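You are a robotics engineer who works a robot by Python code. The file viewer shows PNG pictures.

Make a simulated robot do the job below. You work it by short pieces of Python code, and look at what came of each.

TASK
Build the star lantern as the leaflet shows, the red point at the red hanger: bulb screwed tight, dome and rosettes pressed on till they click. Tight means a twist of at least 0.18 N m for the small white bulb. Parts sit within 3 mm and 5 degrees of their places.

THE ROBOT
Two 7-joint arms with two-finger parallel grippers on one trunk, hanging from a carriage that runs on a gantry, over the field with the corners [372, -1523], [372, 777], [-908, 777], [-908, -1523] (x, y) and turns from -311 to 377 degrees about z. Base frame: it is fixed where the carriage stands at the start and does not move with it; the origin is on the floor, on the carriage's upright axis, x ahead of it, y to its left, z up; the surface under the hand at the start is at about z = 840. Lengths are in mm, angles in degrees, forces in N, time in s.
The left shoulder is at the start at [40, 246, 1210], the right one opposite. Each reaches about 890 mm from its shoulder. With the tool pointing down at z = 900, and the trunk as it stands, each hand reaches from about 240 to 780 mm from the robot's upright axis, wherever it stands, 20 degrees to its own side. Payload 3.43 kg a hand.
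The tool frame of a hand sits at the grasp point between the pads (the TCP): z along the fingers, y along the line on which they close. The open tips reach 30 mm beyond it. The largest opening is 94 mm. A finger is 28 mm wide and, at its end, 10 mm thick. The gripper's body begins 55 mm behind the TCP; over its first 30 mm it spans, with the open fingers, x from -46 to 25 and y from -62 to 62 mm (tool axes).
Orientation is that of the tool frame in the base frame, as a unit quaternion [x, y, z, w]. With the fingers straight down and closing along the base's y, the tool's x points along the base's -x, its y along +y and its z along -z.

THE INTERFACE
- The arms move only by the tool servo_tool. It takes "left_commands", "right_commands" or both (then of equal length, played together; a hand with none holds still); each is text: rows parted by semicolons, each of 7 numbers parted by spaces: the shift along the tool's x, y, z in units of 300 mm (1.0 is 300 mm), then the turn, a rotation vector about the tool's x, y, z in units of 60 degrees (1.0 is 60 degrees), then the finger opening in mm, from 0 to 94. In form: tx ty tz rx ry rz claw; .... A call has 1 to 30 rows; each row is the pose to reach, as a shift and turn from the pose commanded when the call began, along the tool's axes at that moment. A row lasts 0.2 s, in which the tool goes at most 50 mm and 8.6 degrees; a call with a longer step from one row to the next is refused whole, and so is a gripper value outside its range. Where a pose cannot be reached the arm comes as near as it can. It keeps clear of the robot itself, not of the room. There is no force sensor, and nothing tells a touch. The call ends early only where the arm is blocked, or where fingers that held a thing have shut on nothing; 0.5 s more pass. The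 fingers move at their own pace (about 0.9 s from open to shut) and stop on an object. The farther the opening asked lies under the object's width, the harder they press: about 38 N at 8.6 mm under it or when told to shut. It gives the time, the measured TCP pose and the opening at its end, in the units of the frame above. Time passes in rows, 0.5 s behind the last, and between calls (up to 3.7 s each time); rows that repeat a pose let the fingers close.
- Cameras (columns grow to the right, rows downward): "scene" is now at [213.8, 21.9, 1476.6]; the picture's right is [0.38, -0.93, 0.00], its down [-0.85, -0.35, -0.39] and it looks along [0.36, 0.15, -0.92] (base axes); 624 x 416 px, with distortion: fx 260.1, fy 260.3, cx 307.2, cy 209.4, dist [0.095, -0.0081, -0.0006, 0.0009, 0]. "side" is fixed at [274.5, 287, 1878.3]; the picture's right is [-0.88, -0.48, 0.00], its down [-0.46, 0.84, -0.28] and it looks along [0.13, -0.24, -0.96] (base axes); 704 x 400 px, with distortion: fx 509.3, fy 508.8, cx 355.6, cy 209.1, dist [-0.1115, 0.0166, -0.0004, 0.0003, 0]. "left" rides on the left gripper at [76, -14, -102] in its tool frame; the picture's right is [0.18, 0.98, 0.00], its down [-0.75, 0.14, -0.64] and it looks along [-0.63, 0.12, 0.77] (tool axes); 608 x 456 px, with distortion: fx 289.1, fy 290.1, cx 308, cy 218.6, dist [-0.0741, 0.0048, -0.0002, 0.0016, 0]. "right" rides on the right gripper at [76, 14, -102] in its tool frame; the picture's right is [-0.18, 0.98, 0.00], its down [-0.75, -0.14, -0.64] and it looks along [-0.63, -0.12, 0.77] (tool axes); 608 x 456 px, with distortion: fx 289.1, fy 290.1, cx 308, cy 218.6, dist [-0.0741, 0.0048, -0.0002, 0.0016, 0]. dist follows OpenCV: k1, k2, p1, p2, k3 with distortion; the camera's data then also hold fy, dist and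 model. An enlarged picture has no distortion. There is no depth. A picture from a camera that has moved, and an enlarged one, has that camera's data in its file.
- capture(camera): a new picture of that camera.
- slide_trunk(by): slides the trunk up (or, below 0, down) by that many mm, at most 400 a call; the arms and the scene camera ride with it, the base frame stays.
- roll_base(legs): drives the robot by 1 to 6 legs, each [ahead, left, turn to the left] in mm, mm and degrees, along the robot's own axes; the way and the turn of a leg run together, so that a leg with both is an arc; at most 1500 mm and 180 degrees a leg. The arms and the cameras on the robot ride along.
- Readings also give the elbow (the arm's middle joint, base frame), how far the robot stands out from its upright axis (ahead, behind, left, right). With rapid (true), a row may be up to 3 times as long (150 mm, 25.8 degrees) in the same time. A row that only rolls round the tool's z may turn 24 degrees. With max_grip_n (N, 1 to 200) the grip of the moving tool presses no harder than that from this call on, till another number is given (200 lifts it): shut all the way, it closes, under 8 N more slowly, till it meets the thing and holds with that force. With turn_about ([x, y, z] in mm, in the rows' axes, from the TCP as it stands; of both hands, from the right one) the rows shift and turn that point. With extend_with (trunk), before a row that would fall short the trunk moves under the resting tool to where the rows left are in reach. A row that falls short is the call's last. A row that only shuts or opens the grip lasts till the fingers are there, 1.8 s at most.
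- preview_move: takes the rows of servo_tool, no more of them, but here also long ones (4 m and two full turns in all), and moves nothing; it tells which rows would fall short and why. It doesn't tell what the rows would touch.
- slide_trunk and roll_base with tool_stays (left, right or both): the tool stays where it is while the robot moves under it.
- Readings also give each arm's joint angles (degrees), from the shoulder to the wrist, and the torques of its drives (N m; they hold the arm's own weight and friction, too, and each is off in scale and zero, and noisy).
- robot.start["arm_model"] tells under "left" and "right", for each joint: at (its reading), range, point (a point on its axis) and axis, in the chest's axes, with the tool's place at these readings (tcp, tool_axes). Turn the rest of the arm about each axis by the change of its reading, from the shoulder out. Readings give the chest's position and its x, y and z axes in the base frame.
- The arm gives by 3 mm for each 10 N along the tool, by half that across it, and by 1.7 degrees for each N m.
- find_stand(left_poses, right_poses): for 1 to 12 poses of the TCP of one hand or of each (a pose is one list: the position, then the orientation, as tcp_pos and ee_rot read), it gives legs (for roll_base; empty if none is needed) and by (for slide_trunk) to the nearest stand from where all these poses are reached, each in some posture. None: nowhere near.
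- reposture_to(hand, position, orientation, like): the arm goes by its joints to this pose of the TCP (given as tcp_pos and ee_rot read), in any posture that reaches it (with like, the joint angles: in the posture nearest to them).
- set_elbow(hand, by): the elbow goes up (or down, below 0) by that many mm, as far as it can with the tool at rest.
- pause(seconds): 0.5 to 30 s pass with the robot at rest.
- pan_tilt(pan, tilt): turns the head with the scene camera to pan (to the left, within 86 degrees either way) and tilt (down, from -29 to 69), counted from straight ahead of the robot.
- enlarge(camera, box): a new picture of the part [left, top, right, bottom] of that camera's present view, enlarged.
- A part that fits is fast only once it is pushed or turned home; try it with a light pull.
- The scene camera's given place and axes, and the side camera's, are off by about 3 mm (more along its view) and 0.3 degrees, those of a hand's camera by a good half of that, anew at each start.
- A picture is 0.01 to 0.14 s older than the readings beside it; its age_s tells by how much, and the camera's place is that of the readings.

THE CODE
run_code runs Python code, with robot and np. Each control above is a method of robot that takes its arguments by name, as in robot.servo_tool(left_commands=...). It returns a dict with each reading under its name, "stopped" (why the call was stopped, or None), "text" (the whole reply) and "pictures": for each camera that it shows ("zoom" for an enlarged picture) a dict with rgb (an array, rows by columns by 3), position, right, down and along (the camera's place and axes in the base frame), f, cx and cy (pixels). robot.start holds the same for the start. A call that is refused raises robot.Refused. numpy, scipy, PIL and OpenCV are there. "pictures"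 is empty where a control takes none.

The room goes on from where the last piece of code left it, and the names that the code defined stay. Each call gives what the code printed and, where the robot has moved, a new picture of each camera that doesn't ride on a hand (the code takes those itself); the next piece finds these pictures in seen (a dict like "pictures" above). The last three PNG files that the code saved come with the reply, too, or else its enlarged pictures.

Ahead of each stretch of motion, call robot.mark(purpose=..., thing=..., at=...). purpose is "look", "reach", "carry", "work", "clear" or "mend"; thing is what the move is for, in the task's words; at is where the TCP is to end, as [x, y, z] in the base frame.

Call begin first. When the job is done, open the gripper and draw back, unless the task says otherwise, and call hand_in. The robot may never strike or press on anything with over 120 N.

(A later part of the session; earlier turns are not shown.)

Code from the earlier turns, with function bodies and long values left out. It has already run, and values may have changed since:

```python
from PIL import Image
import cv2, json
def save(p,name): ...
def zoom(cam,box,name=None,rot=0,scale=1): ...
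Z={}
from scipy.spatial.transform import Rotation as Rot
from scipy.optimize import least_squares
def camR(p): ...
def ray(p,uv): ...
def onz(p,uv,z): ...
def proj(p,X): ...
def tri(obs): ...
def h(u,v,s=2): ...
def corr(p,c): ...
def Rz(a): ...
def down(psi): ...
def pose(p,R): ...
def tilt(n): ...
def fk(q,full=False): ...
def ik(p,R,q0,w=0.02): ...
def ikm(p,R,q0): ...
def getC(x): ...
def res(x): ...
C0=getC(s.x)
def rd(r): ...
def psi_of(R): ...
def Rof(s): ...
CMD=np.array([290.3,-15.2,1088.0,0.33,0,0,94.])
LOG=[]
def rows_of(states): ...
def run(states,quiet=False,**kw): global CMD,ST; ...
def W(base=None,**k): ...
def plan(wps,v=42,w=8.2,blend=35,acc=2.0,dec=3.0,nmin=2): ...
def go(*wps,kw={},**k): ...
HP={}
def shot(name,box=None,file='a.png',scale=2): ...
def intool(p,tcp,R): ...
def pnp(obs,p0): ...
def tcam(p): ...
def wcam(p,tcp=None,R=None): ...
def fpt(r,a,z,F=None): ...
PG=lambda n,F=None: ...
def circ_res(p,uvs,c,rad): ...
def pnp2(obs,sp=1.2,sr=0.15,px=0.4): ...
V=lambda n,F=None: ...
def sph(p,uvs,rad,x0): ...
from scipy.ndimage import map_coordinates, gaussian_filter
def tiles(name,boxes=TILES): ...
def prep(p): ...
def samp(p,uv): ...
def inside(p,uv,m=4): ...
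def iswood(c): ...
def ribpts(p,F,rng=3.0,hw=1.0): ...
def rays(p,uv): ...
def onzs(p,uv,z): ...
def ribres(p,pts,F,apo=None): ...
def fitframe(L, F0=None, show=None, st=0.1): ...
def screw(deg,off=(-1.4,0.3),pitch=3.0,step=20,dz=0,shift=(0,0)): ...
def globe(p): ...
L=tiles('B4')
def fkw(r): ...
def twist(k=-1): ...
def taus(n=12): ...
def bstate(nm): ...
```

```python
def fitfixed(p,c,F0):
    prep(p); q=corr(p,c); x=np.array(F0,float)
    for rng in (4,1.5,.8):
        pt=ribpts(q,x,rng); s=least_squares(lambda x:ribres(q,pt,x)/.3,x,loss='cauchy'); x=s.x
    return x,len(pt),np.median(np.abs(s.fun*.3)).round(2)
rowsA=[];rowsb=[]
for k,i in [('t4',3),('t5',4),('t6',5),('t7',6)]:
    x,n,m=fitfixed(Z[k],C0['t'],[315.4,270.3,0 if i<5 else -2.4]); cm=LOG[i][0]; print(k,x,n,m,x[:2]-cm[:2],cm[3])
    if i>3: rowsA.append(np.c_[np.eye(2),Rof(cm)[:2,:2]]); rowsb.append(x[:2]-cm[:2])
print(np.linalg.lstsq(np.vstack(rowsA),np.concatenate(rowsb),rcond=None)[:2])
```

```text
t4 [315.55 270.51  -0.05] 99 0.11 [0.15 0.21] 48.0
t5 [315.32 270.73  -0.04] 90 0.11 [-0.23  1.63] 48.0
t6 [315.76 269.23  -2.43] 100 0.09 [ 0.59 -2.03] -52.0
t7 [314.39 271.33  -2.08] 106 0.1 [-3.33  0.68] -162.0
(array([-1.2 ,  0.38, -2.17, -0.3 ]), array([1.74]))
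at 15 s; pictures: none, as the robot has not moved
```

```python
run(screw(118,off=(-2.2,-0.1),pitch=3.5,shift=(0.6,-0.6)))
bstate('B6'); Z['t8']=zoom('scene',[165,140,215,185],'c.png',scale=2); print(fitfixed(Z['t8'],C0['t'],[315.4,270.3,-2.3]))
```

```text
t 17.1 cmd [ 315.72  267.32  919.3  -280.  ] err [ 0.28 -0.32  0.  ] [-0.1  -0.23  0.43] gap 31.6 q [121.4, 66.2, -136.5, 98.2, -71.0, 9.7, -161.5] tau [14.75, -7.01, 8.17, -3.75, -0.19, -0.41, -0.08] chest z 1208.3
frame [316.21 269.35  -2.5 ] hand z 918.95 (-0.35) tilt [-0.19 -0.2 ] n 223 med 0.013
globe [-2.38  0.01 17.82] z 901.12 axis in tool [-2.09 -0.13] fk [-0.53  0.2   1.07 -0.19 -0.11  0.24]
(array([314.1 , 270.39,  -2.22]), 88, np.float64(0.09))
at 17 s; pictures: scene, side, a.png, c.png
```

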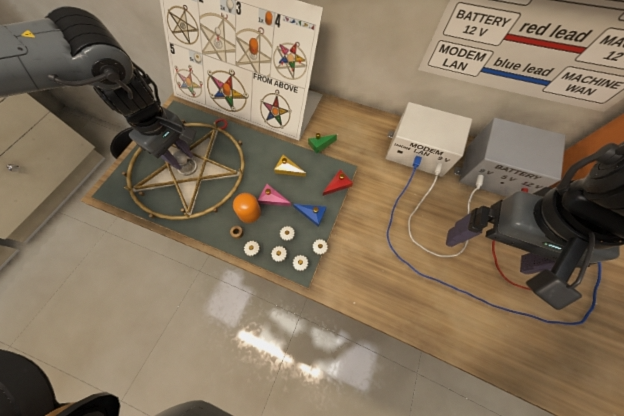

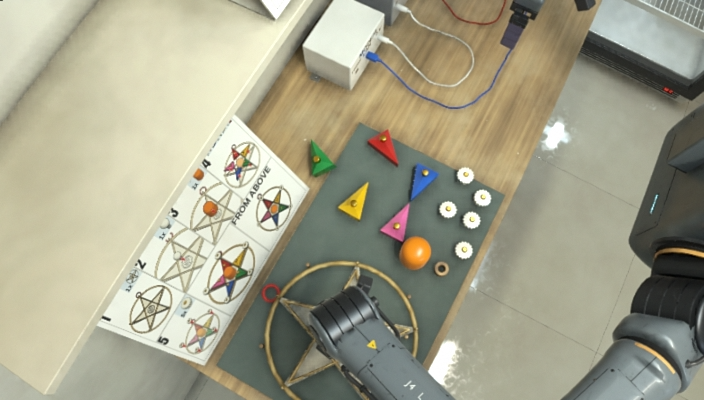

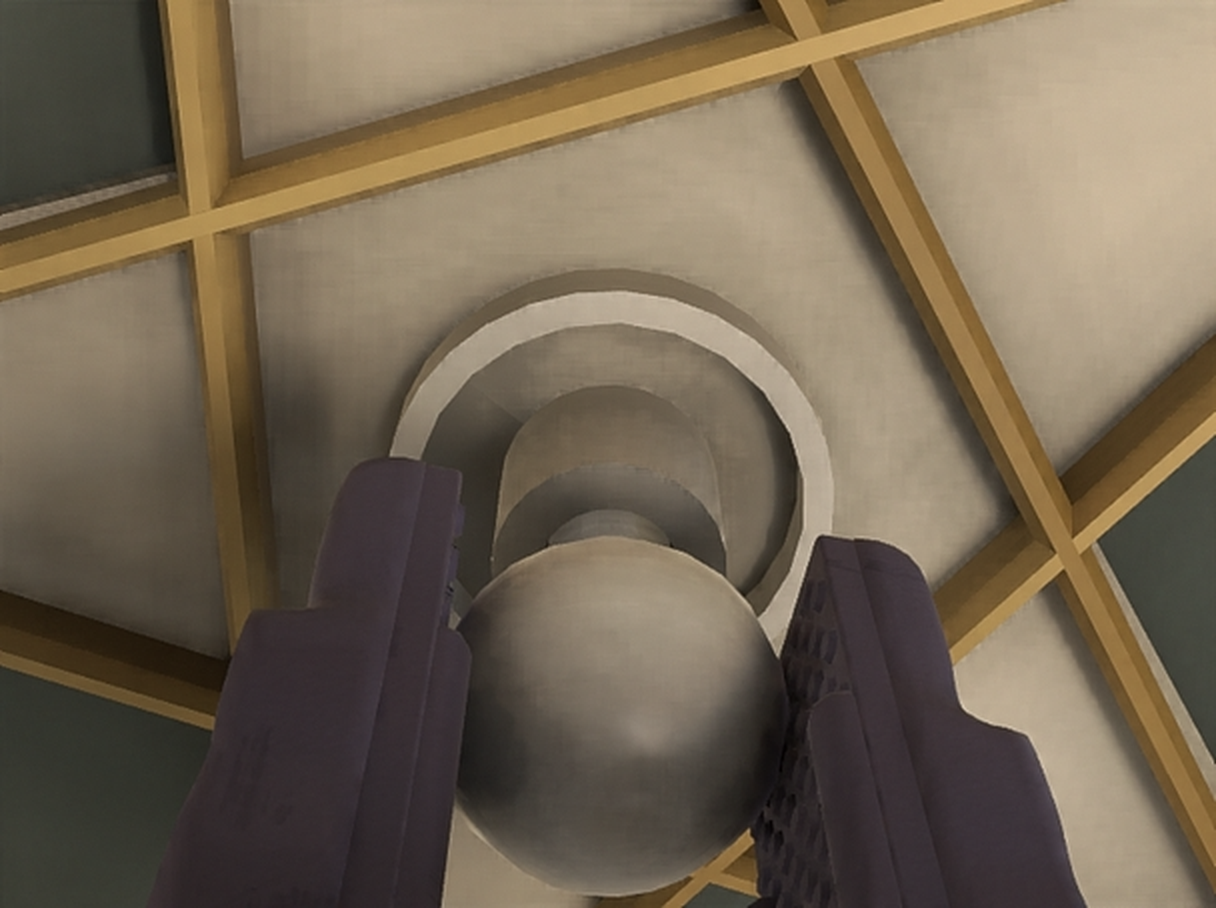

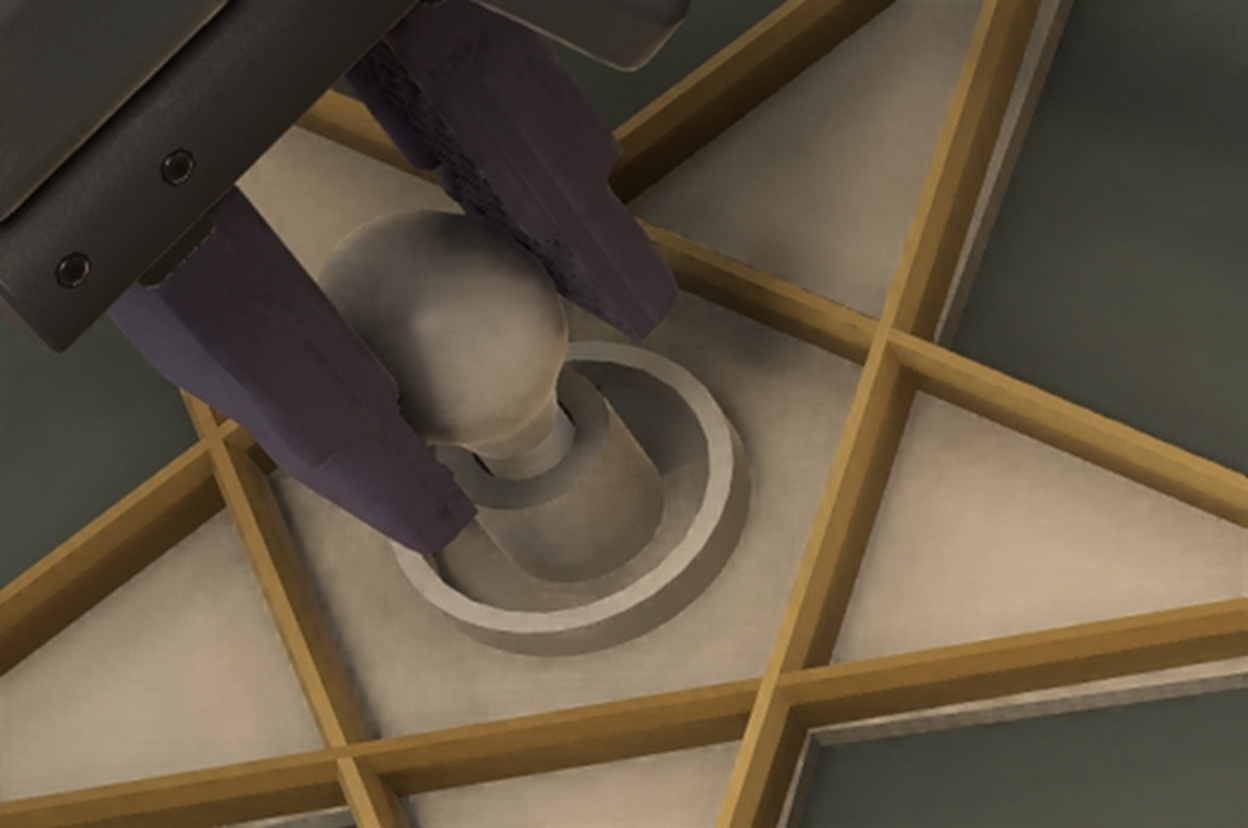

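```python
def lin(goal,n):
    return [CMD+(goal-CMD)*i/n for i in range(1,n+1)]
S=lin(W(p=[315.4,270.4,919.3],psi=48),14)
for s in S: s[6]=46
run([W(gap=46)]+S)
x=bstate('B7')
```

```text
t 20.9 cmd [315.4 270.4 919.3  48. ] err [ 0.3 -0.2 -1.2] [ 0.26 -0.01  0.05] gap 45.7 q [106.2, 69.8, -115.5, 95.8, -79.4, 4.4, 163.0] tau [15.11, -2.15, 8.75, -3.13, -0.04, -0.19, -0.04] chest z 1208.7
frame [314.87 269.53  -2.26] hand z 918.28 (-1.02) tilt [0.13 0.01] n 235 med 0.019
globe [ 0.63 -0.25 17.43] z 900.85 axis in tool [ 1.   -0.19] fk [ 0.6   0.64 -0.21  0.12  0.1   0.16]
at 21 s; pictures: scene, side, a.png
```

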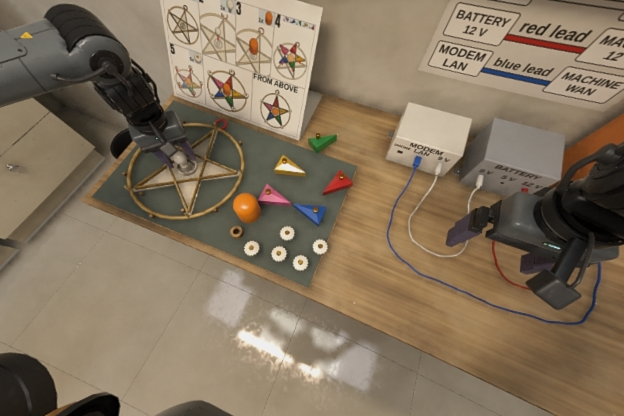

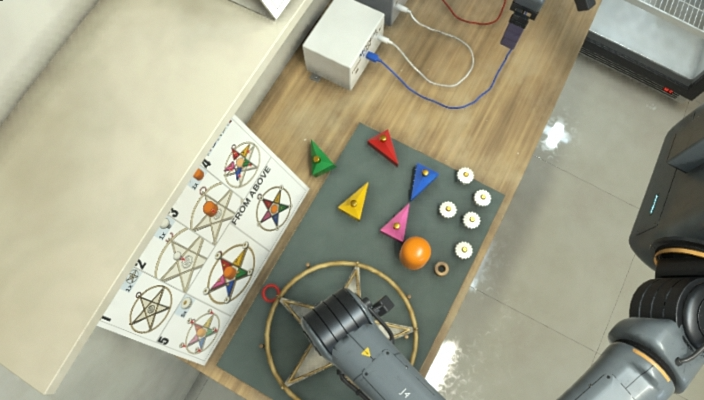

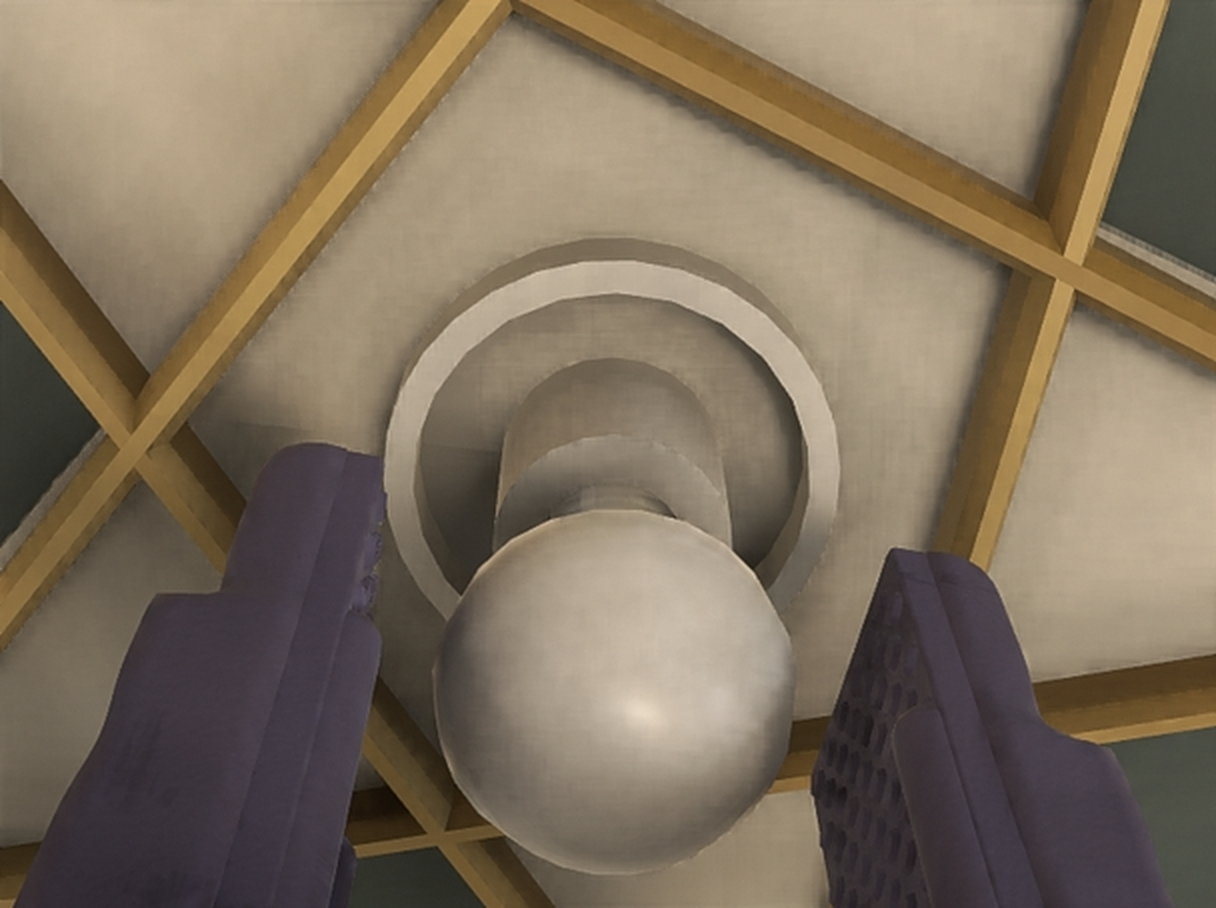

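```python
run([W(gap=0)],max_grip_n=14)
for i in range(3):
    r=run(screw(108,off=(0.8,0),pitch=3.0,shift=(0.3,0.2) if i==0 else (0,0)))
    x=bstate('B8%d'%i)
    if r['left_joint torques'][6]<-0.2 or twist()[5]>0.55: break
Z['t9']=zoom('scene',[165,140,215,185],'c.png',scale=2); print(fitfixed(Z['t9'],C0['t'],[315.4,270.3,-2.3]))
```

```text
t 23.0 cmd [315.4 270.4 919.3  48. ] err [ 0.4 -0.2 -1.2] [ 0.26 -0.01  0.05] gap 31.7 q [106.2, 69.7, -115.5, 95.8, -79.4, 4.4, 162.9] tau [15.34, -3.51, 8.35, -3.21, -0.12, -0.18, 0.01] chest z 1208.7
t 25.1 cmd [315.56 269.31 918.4  -60.  ] err [ 0.14  0.59 -0.7 ] [-0.17 -0.3   0.16] gap 31.3 q [111.2, 69.1, -122.3, 96.5, -76.6, 6.0, 55.8] tau [15.98, -4.86, 9.0, -3.95, -0.1, -0.07, 0.04] chest z 1209.5
frame [315.04 270.18  -2.06] hand z 917.32 (-1.08) tilt [-0.09 -0.2 ] n 225 med 0.013
globe [ 0.73  0.08 17.13] z 900.19 axis in tool [ 1.02 -0.02] fk [ 0.94  0.85  0.35 -0.14 -0.24  0.13]
t 26.8 cmd [ 314.38  269.84  917.5  -168.  ] err [-0.68  0.56 -0.3 ] [-0.1  -0.13 -0.07] gap 31.3 q [117.8, 67.4, -131.8, 97.3, -72.9, 8.3, -51.1] tau [15.45, -6.38, 8.95, -4.03, -0.08, -0.15, -0.02] chest z 1209.4
frame [315.35 270.1   -2.11] hand z 916.48 (-1.02) tilt [-0.11  0.15] n 228 med 0.014
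globe [ 0.78 -0.07 17.02] z 899.47 axis in tool [ 1.   -0.06] fk [ 0.96  0.65  0.21 -0.09 -0.08 -0.09]
t 28.5 cmd [ 315.25  270.8   916.6  -276.  ] err [0.45 0.8  0.3 ] [-0.08  0.09 -0.  ] gap 31.3 q [118.1, 67.2, -132.5, 96.9, -72.4, 8.6, -159.3] tau [16.3, -6.28, 8.94, -3.6, -0.27, -0.09, -0.14] chest z 1209.3
frame [315.2  269.77  -2.11] hand z 915.65 (-0.95) tilt [0.1  0.08] n 212 med 0.012
globe [ 0.61  0.12 17.39] z 898.26 axis in tool [ 1.03 -0.06] fk [ 1.26  1.34  0.34 -0.17 -0.14 -0.04]
(array([314.97, 272.28,  -1.9 ]), 86, np.float64(0.07))
at 28 s; pictures: scene, side, a.png, c.png
```

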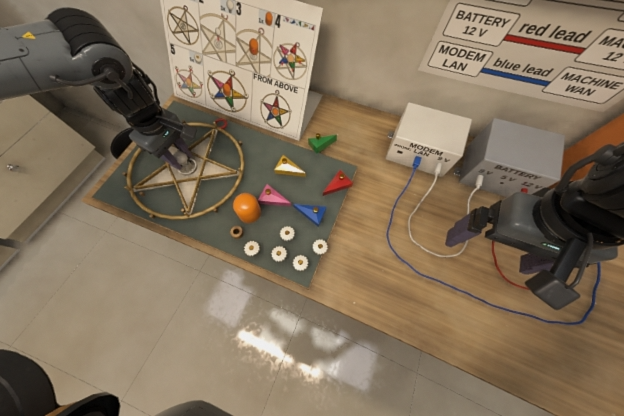

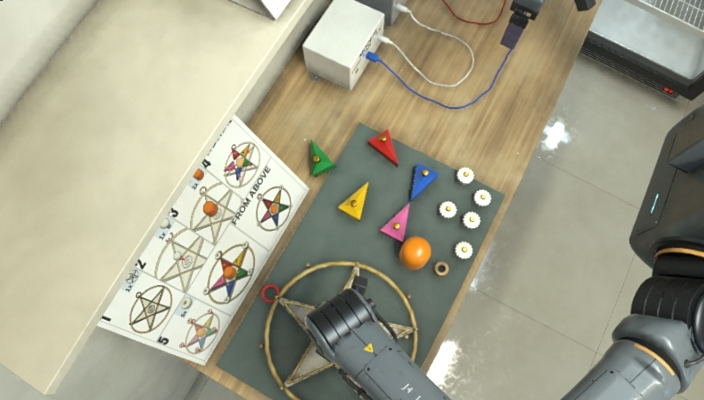

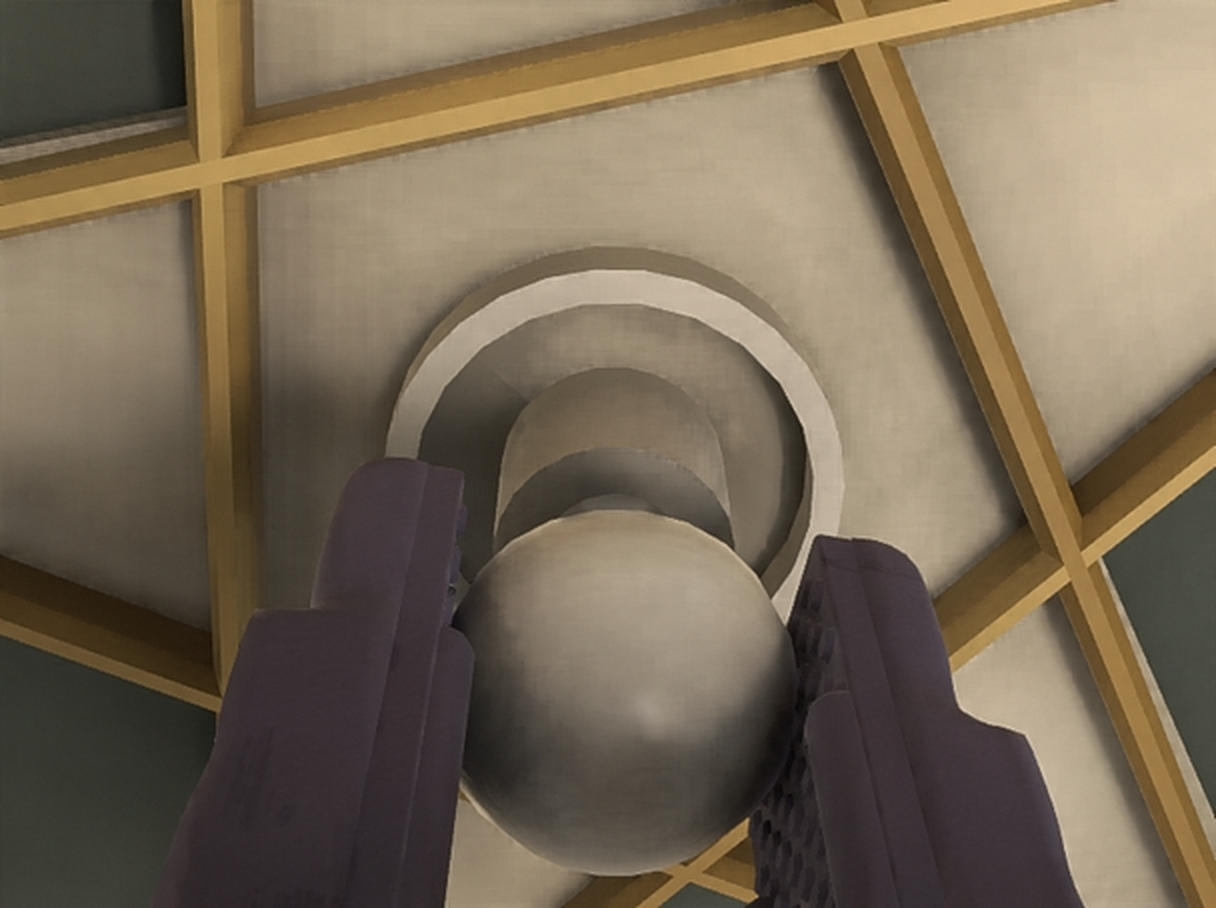

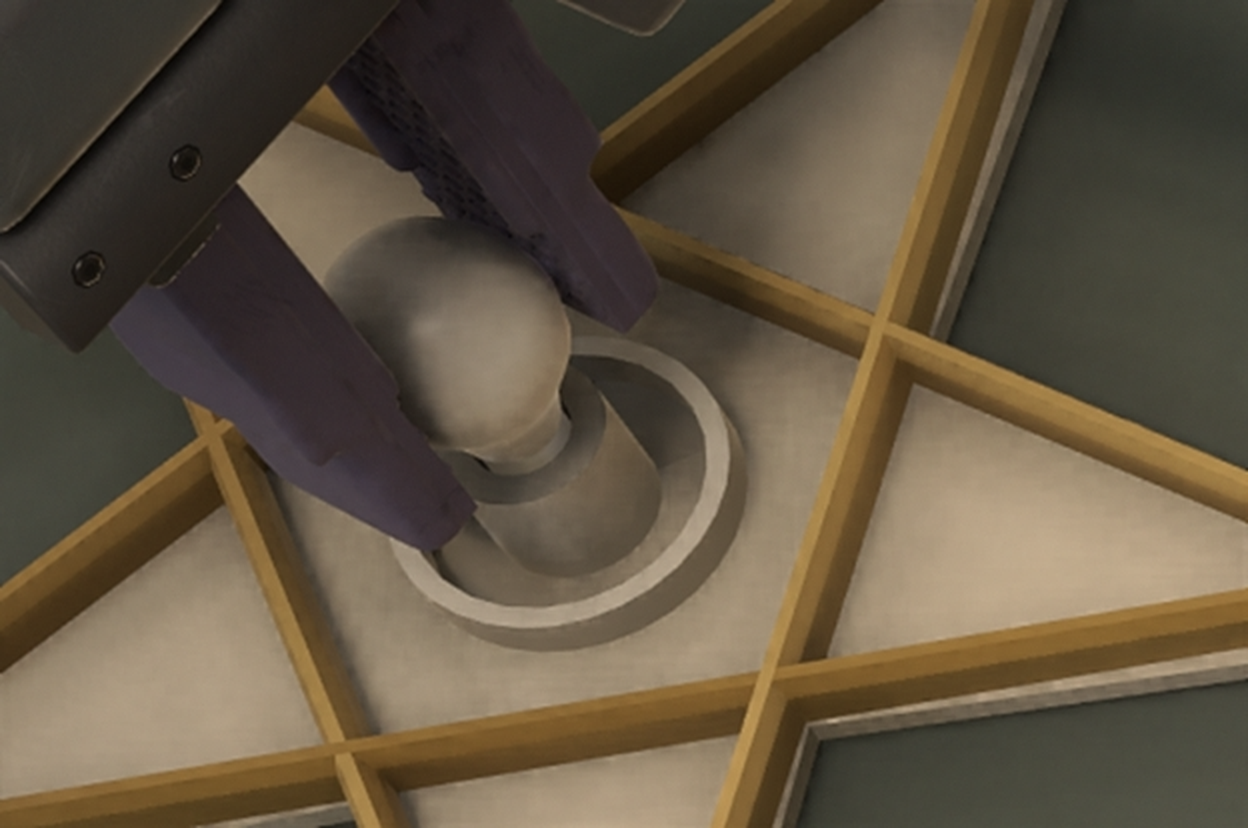

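```python
S=lin(W(p=[315.2,270.9,916.6],psi=48),14)
for s in S: s[6]=46
run([W(gap=46)]+S+[W(S[-1],gap=0)])
x=bstate('B9'); off=(Rof(CMD).T@np.r_[x[:2]-CMD[:2],0])[:2]
for i in range(4):
    r=run(screw(80,off=off,pitch=3.0,step=16))
    x=bstate('B9%d'%i)
    if r['left_joint torques'][6]<-0.2 or twist()[5]>0.55: break
Z['t10']=zoom('scene',[165,140,215,185],'c.png',scale=2); print(fitfixed(Z['t10'],C0['t'],[315.4,270.3,-2.3]))
```

```text
t 34.4 cmd [315.2 270.9 916.6  48. ] err [0.7 0.3 0.3] [0.1  0.05 0.26] gap 31.9 q [103.1, 70.2, -111.7, 95.4, -80.4, 3.3, 162.5] tau [13.48, -2.07, 8.08, -2.22, -0.26, 0.04, 0.05] chest z 1209.8
frame [314.66 270.18  -2.03] hand z 916.75 (0.15) tilt [0.13 0.03] n 225 med 0.016
globe [ 0.56 -0.09 18.36] z 898.39 axis in tool [ 0.9  -0.08] fk [1.12 1.05 0.65 0.24 0.02 0.18]
t 35.9 cmd [315.47 269.77 915.93 -32.  ] err [0.23 2.03 1.07] [ 0.08 -0.14 -0.16] gap 31.8 q [107.4, 69.8, -117.5, 96.2, -78.2, 4.5, 82.9] tau [13.48, -3.29, 7.24, -2.69, -0.57, 0.2, -0.04] chest z 1209.3
frame [314.71 270.25  -1.65] hand z 916.07 (0.13) tilt [ 0.02 -0.17] n 230 med 0.015
globe [ 0.73 -0.01 17.98] z 898.08 axis in tool [0.89 0.  ] fk [ 0.32  1.2   0.73  0.13 -0.2  -0.22]
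t 37.3 cmd [ 314.4   269.32  915.27 -112.  ] err [ 0.2   0.98 -0.17] [-0.06 -0.32 -0.17] gap 31.3 q [111.4, 69.2, -123.2, 96.8, -75.9, 5.8, 3.6] tau [14.05, -4.31, 6.75, -2.43, -0.48, 0.26, -0.08] chest z 1211.1
frame [314.78 270.23  -1.72] hand z 915.44 (0.18) tilt [ 0.02 -0.17] n 217 med 0.016
globe [ 0.66 -0.05 18.09] z 897.36 axis in tool [0.99 0.01] fk [ 0.46  1.19 -0.25 -0.06 -0.25 -0.22]
t 39.3 cmd [ 313.77  270.28  914.6  -192.  ] err [0.13 1.62 1.1 ] [-0.02 -0.23 -0.29] gap 31.0 q [116.3, 68.0, -130.0, 97.3, -73.4, 7.5, -75.5] tau [13.55, -4.32, 7.09, -2.53, -0.37, 0.04, -0.16] chest z 1209.9
frame [314.87 270.23  -1.78] hand z 914.75 (0.15) tilt [ 0.08 -0.25] n 231 med 0.018
globe [ 0.84 -0.14 17.74] z 897.01 axis in tool [ 1.09 -0.17] fk [ 0.67  0.71  0.78 -0.03 -0.17 -0.2 ]
t 40.7 cmd [ 314.61  271.08  913.93 -272.  ] err [1.29 2.12 0.07] [ 0.24 -0.41  0.38] gap 31.6 q [118.4, 67.1, -133.5, 97.3, -71.7, 8.2, -154.5] tau [13.65, -5.36, 7.14, -1.68, -0.59, 0.8, -0.28] chest z 1210.4
frame [314.71 267.31  -3.22] hand z 914.01 (0.08) tilt [ 0.21 -0.33] n 221 med 0.011
globe [-0.36  0.66 16.8 ] z 897.21 axis in tool [ 3.76 -0.24] fk [ 0.68  1.18 -0.26  0.18 -0.21  0.38]
(array([314.84, 269.54,  -2.79]), 88, np.float64(0.07))
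at 41 s; pictures: scene, side, a.png, c.png
```

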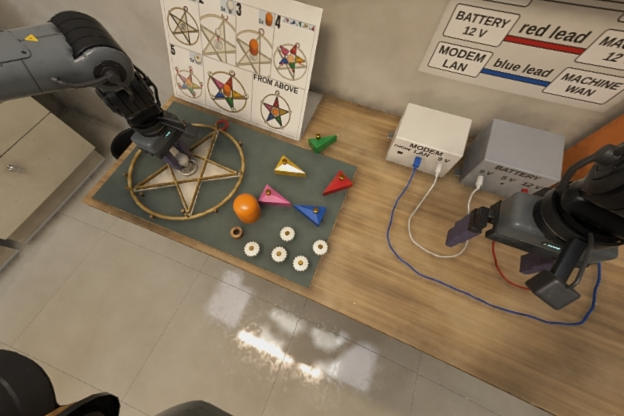

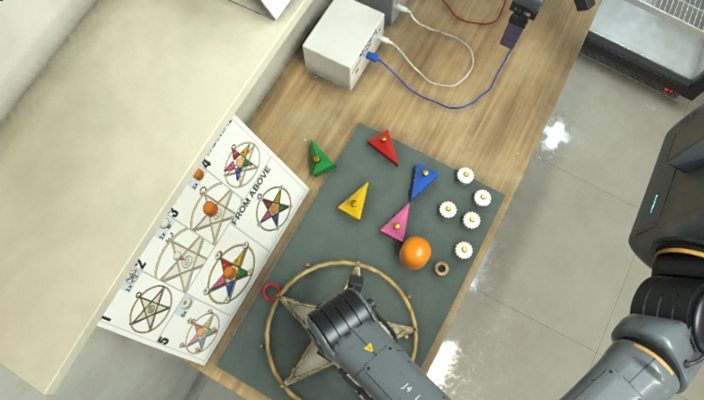

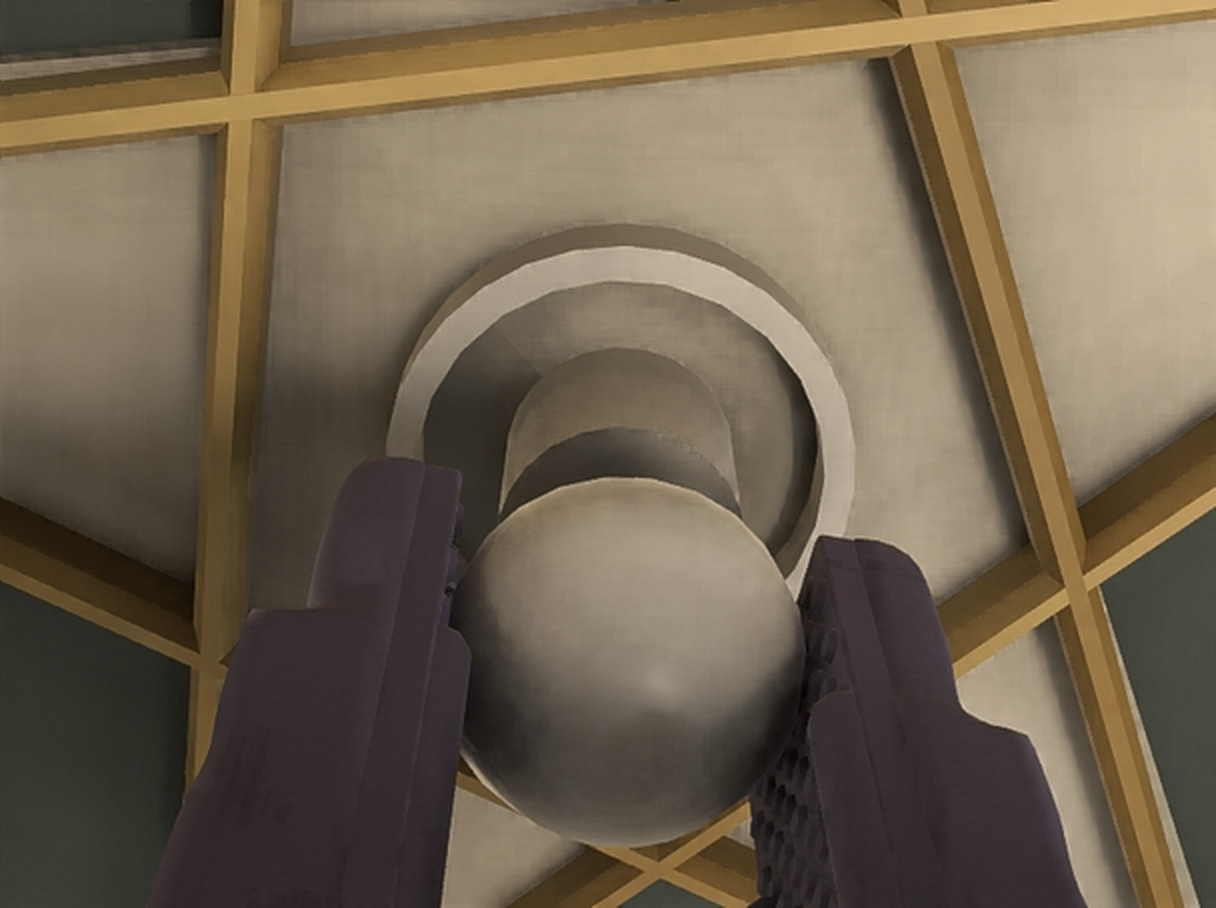

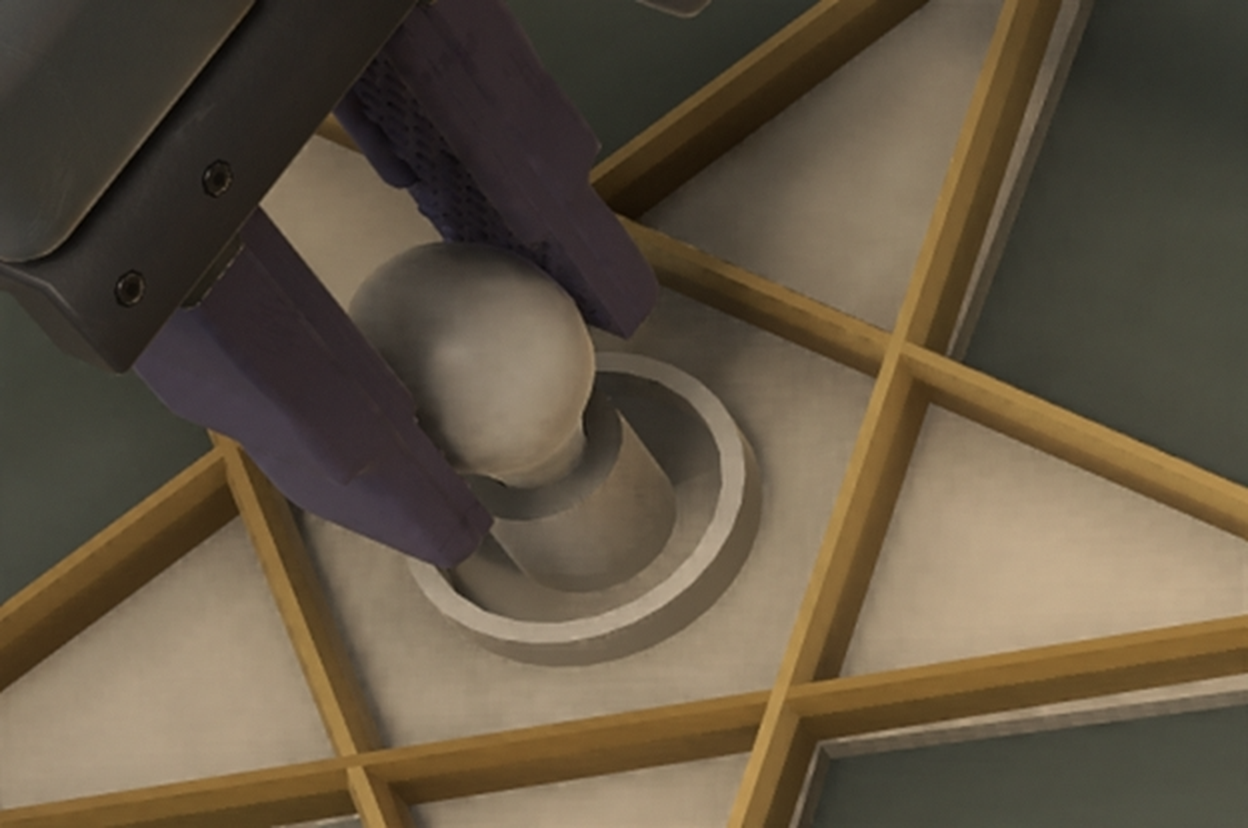

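```python
pa=shot('bt0',[265,135,355,220],None)
r=run(screw(9,off=(3.7,-0.2),pitch=0,step=4.5))
GL=np.array([3.5,0,17.5]); x=bstate('B10')
pb=shot('bt1',[265,135,355,220],None)
Image.fromarray(np.hstack([pa['rgb'],pb['rgb']])).save('b.png')
Z['t11']=zoom('scene',[165,140,215,185]); print(fitfixed(Z['t11'],C0['t'],[315.4,270.3,-2.8]))
print(globe(HP['B93z']))
```

```text
t 41.5 cmd [ 315.19  271.04  913.93 -281.  ] err [ 1.11  1.86 -0.13] [ 0.13 -0.34  0.04] gap 31.6 q [118.7, 67.0, -133.9, 97.3, -71.4, 8.3, -163.7] tau [14.08, -4.67, 6.39, -2.17, -0.86, 0.79, -0.32] chest z 1210.4
frame [314.77 267.5   -2.99] hand z 913.81 (-0.13) tilt [ 0.15 -0.42] n 218 med 0.01
globe [ 3.35 -0.12 17.61] z 896.19 axis in tool [ 3.56 -0.27] fk [ 0.89  1.15 -0.01  0.14 -0.36  0.12]
(array([314.81, 269.52,  -2.78]), 89, np.float64(0.07))
[ 3.72 -0.08 17.43]
at 41 s; pictures: scene, side, a.png, b.png
```

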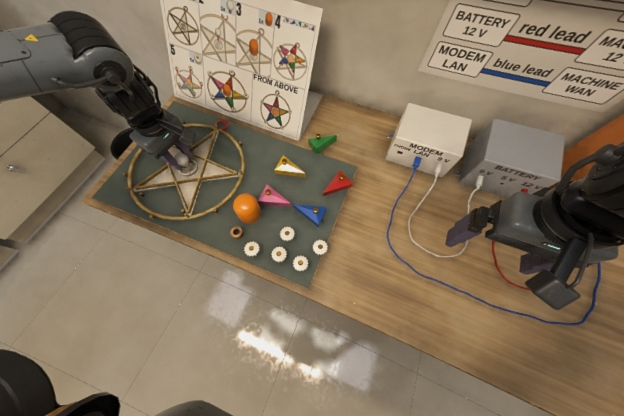

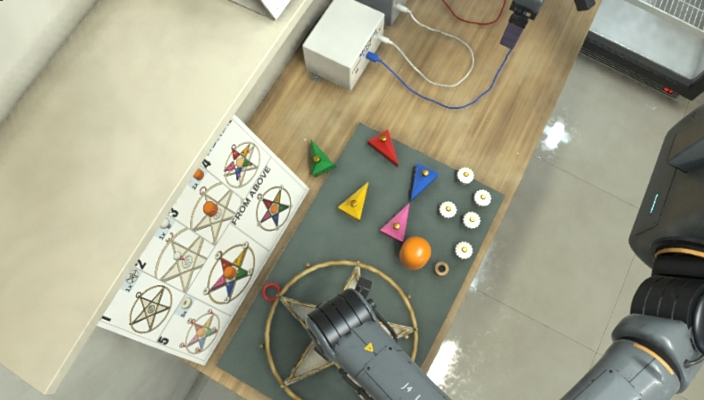

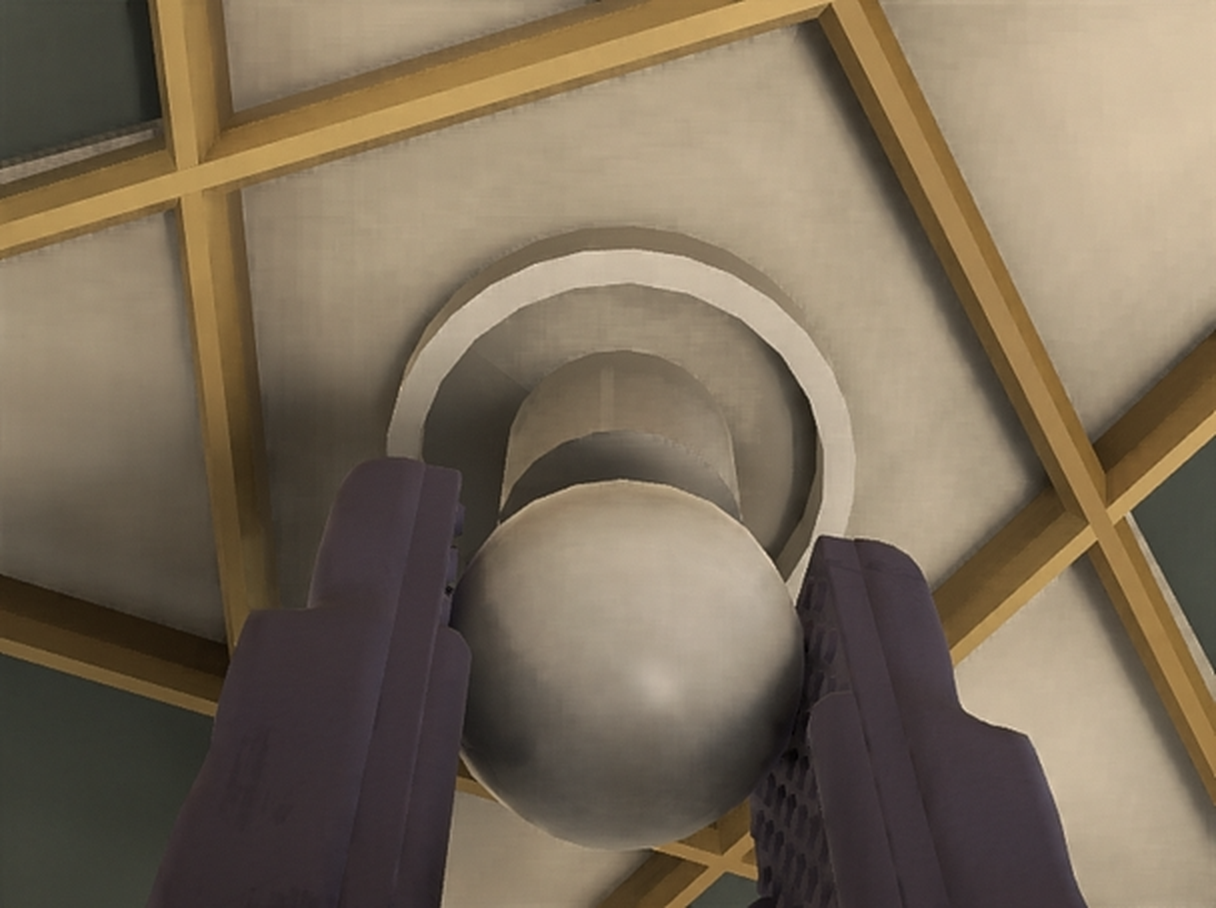

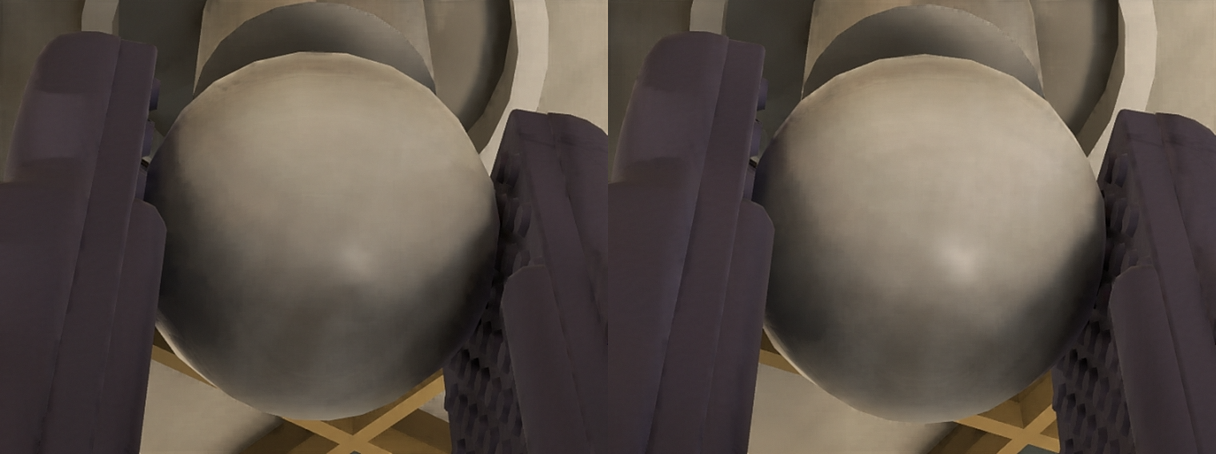

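```python
S=[W()]+screw(9,off=(3.5,-0.2),pitch=0,step=3)
print(robot.preview_move(left_commands=rows_of(S))['text'])
r=run(S,max_grip_n=20)
x=bstate('B11')
pc=shot('bt2',[265,135,355,220],None)
Image.fromarray(np.hstack([pb['rgb'],pc['rgb']])).save('a.png')
Z['t12']=zoom('scene',[165,140,215,185]); print(fitfixed(Z['t12'],C0['t'],[315.4,270.3,-2.8]))
Z['t13']=zoom('scene',[225,185,275,230],'b.png',scale=2); Z['d5']=zoom('side',[385,230,445,275],'c.png',scale=2)
```

```text
every row is in reach
t 42.6 cmd [ 315.73  270.93  913.93 -290.  ] err [1.37 0.37 0.37] [ 0.2  -0.28  0.62] gap 31.2 q [118.8, 66.7, -134.3, 97.1, -71.2, 8.5, -172.2] tau [13.61, -5.97, 6.36, -2.19, -0.87, 0.62, -0.4] chest z 1210.6
frame [314.72 267.59  -3.36] hand z 913.69 (-0.24) tilt [-0.   -0.34] n 219 med 0.012
globe [ 3.24 -0.04 17.56] z 896.12 axis in tool [ 3.48 -0.2 ] fk [ 0.81  1.5  -0.6   0.19 -0.23  0.59]
(array([314.79, 269.58,  -2.75]), 94, np.float64(0.1))
at 43 s; pictures: scene, side, a.png, b.png, c.png
```

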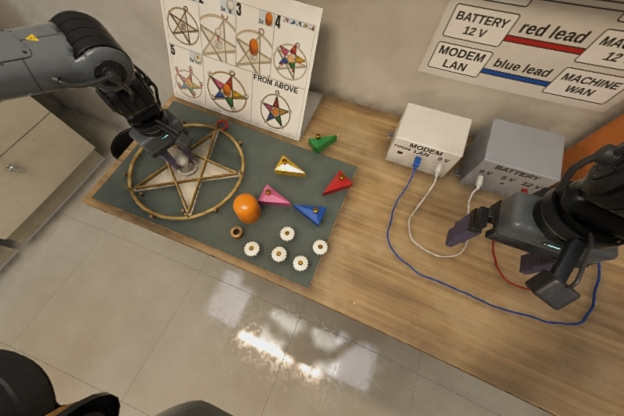

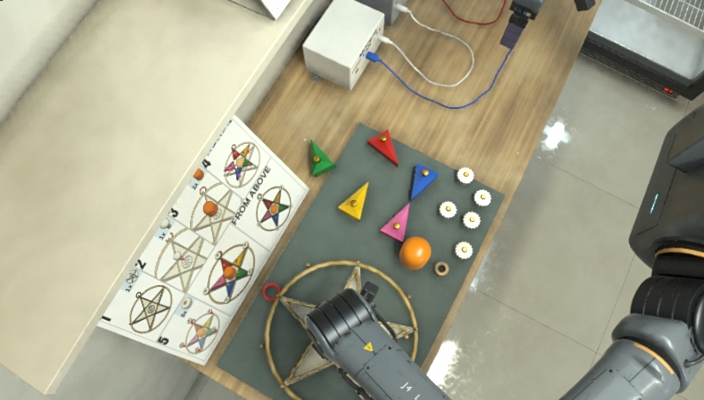

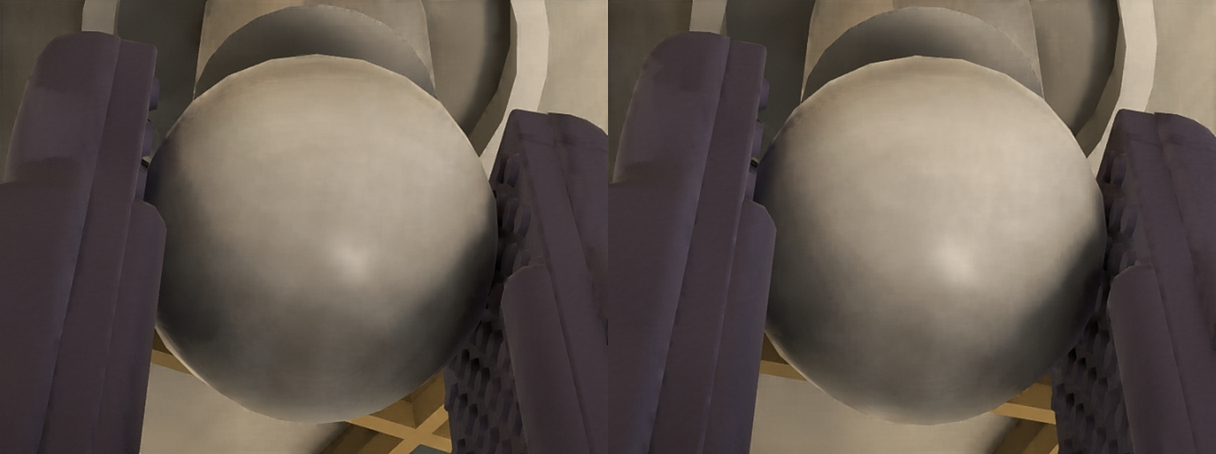

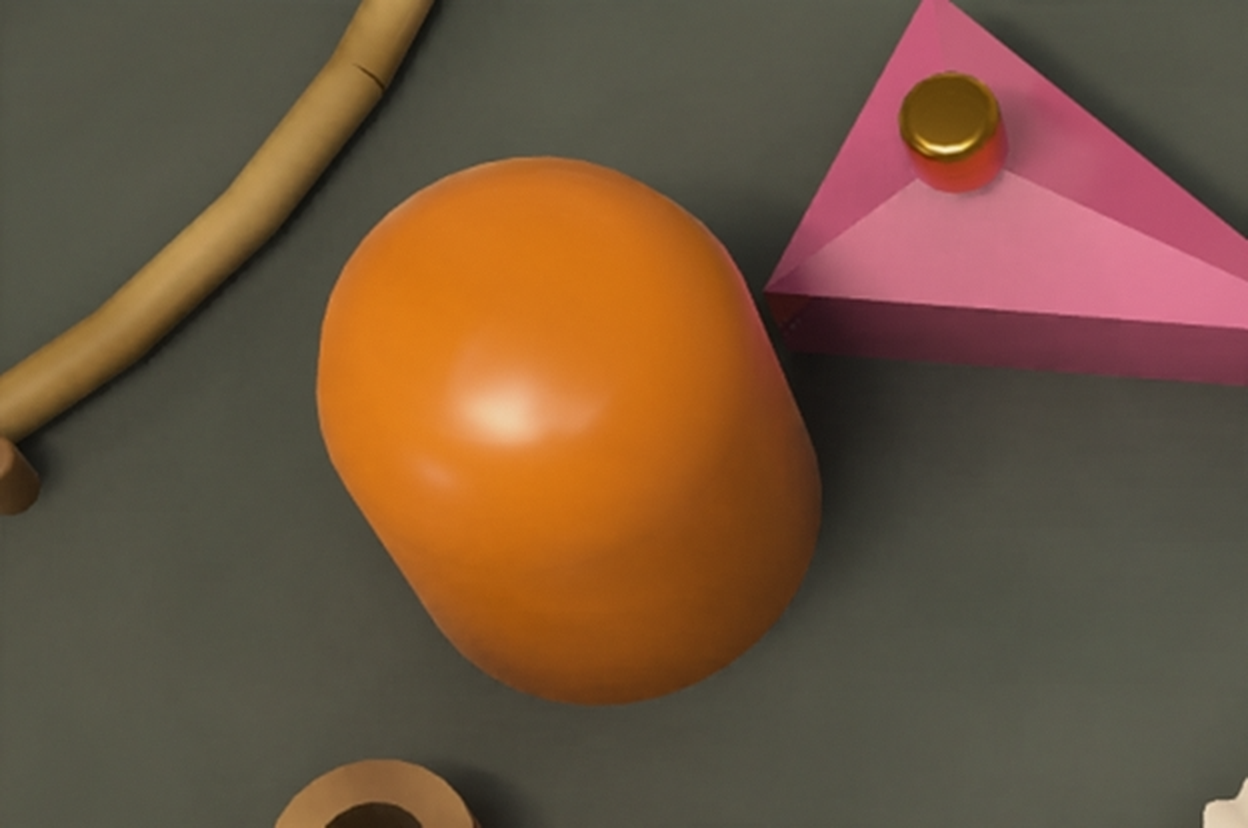

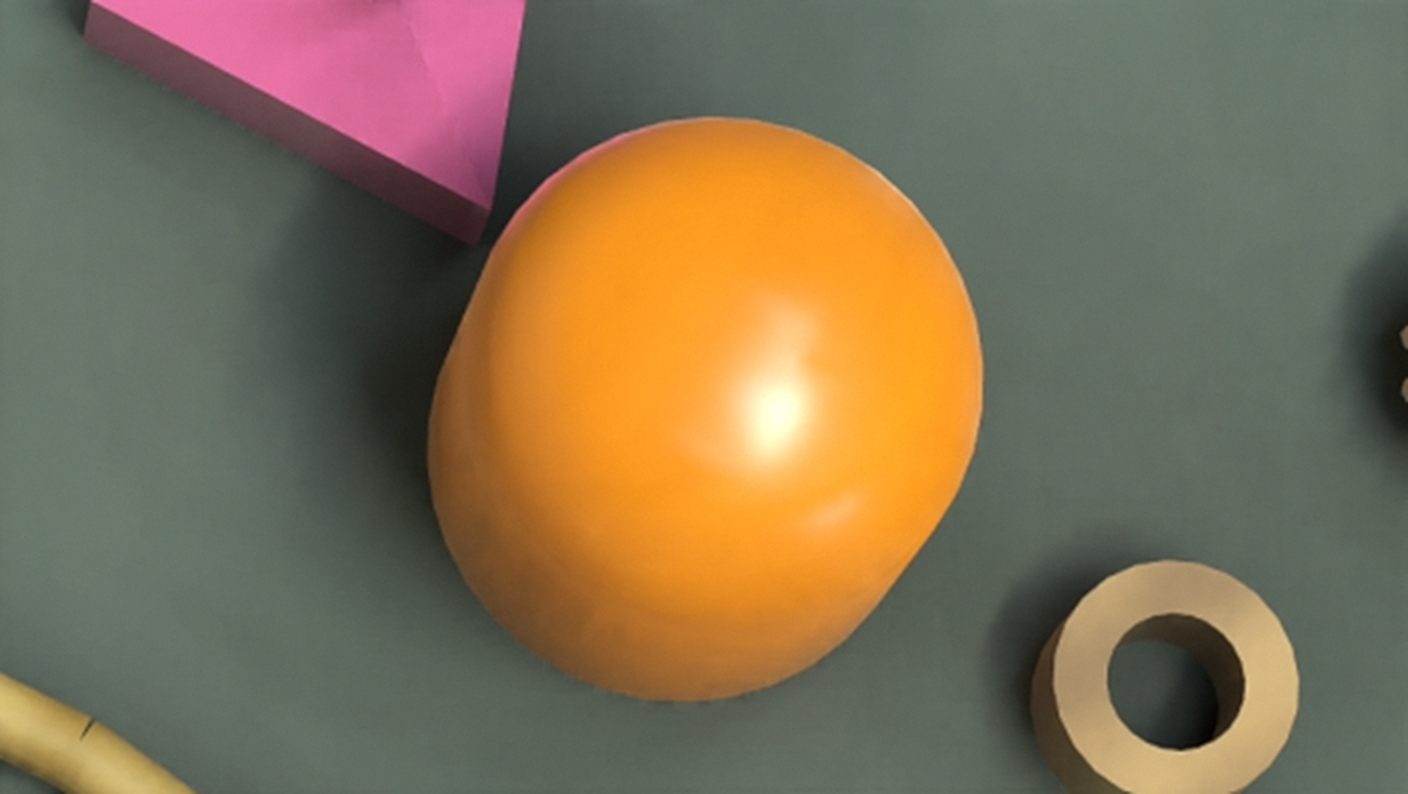

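```python
from scipy.spatial import ConvexHull
def dome_pts(x,y,z0,r,H,c):
    a=np.radians(np.arange(0,360,4)); prof=[(r,0)]+[(r*np.cos(t),H+c*np.sin(t)) for t in np.radians(np.arange(0,90,8))]
    return np.vstack([np.c_[x+q*np.cos(a),y+q*np.sin(a),np.full(len(a),z0+z)] for q,z in prof])
def hull_res(p,P,E):
    eq=ConvexHull(proj(p,P)).equations; return (E@eq[:,:2].T+eq[:,2]).max(1)*((P.mean(0)-p['position'])@np.array(p['along']))/p['f']
def orange_edge(p,seed):
    hsv=cv2.cvtColor(p['rgb'],cv2.COLOR_RGB2HSV); m=((hsv[...,0]>6)&(hsv[...,0]<21)&(hsv[...,1]>125)).astype(np.uint8)
    n,lab=cv2.connectedComponents(m); u=proj(p,seed)[0].astype(int); l=np.bincount(lab[max(0,u[1]-25):u[1]+25,max(0,u[0]-25):u[0]+25].ravel())[1:].argmax()+1
    c=max(cv2.findContours((lab==l).astype(np.uint8),cv2.RETR_EXTERNAL,cv2.CHAIN_APPROX_NONE)[0],key=len)[:,0].astype(float); return c[::max(1,len(c)//80)]
cs=[corr(Z['t13'],C0['t']),corr(Z['d5'],C0['d']),corr(Z['m1'],C0['m']),corr(Z['s1'],C0['s'])]
Es=[orange_edge(p,[262,56,900]) for p in cs]
b0=corr(HP['b0'],np.array([-1.53,-1.87,-2.07,-0.03,0.16,0.16])); cs.append(b0); Es.append(np.array([[333,235],[329,254],[318,267],[251,240],[258,259]],float))
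s=least_squares(lambda x:np.concatenate([hull_res(p,dome_pts(x[0],x[1],851,*x[2:]),E) for p,E in zip(cs,Es)])/.3,[262,56,28.5,55,20],loss='soft_l1'); print(s.x,np.median(np.abs(s.fun))*.3); DOME=s.x
```

```text
[262.32  56.96  28.98  47.11  27.89] 0.20767594398182604
at 43 s; pictures: none, as the robot has not moved
```

```python
robot.mark(purpose='clear',thing='small white bulb',at=[315.7,270.9,965])
run([W(gap=56)],quiet=True)
robot.mark(purpose='reach',thing='dome',at=[262.3,57,905])
st=plan([W(z=975,psi=-283,gap=70),W(p=[262.3,57,980],psi=-235,gap=78),W(p=[262.3,57,904],psi=-235,gap=78)],v=40,blend=30,dec=4)
print(robot.preview_move(left_commands=rows_of(st))['text']); run(st)
p=shot('d0',[170,60,450,270],'a.png')
```

```text
every row is in reach
t 46.1 cmd [ 262.3   57.   904.  -235. ] err [ 0.1 -0.7  5.9] [-0.61  0.57 -0.28] gap 77.8 q [111.3, 50.9, -123.8, 122.6, -68.3, 3.1, -77.4] tau [11.21, -1.69, 4.25, -5.02, 0.13, -1.69, 0.11] chest z 1211.1
at 46 s; pictures: scene, side, a.png
```

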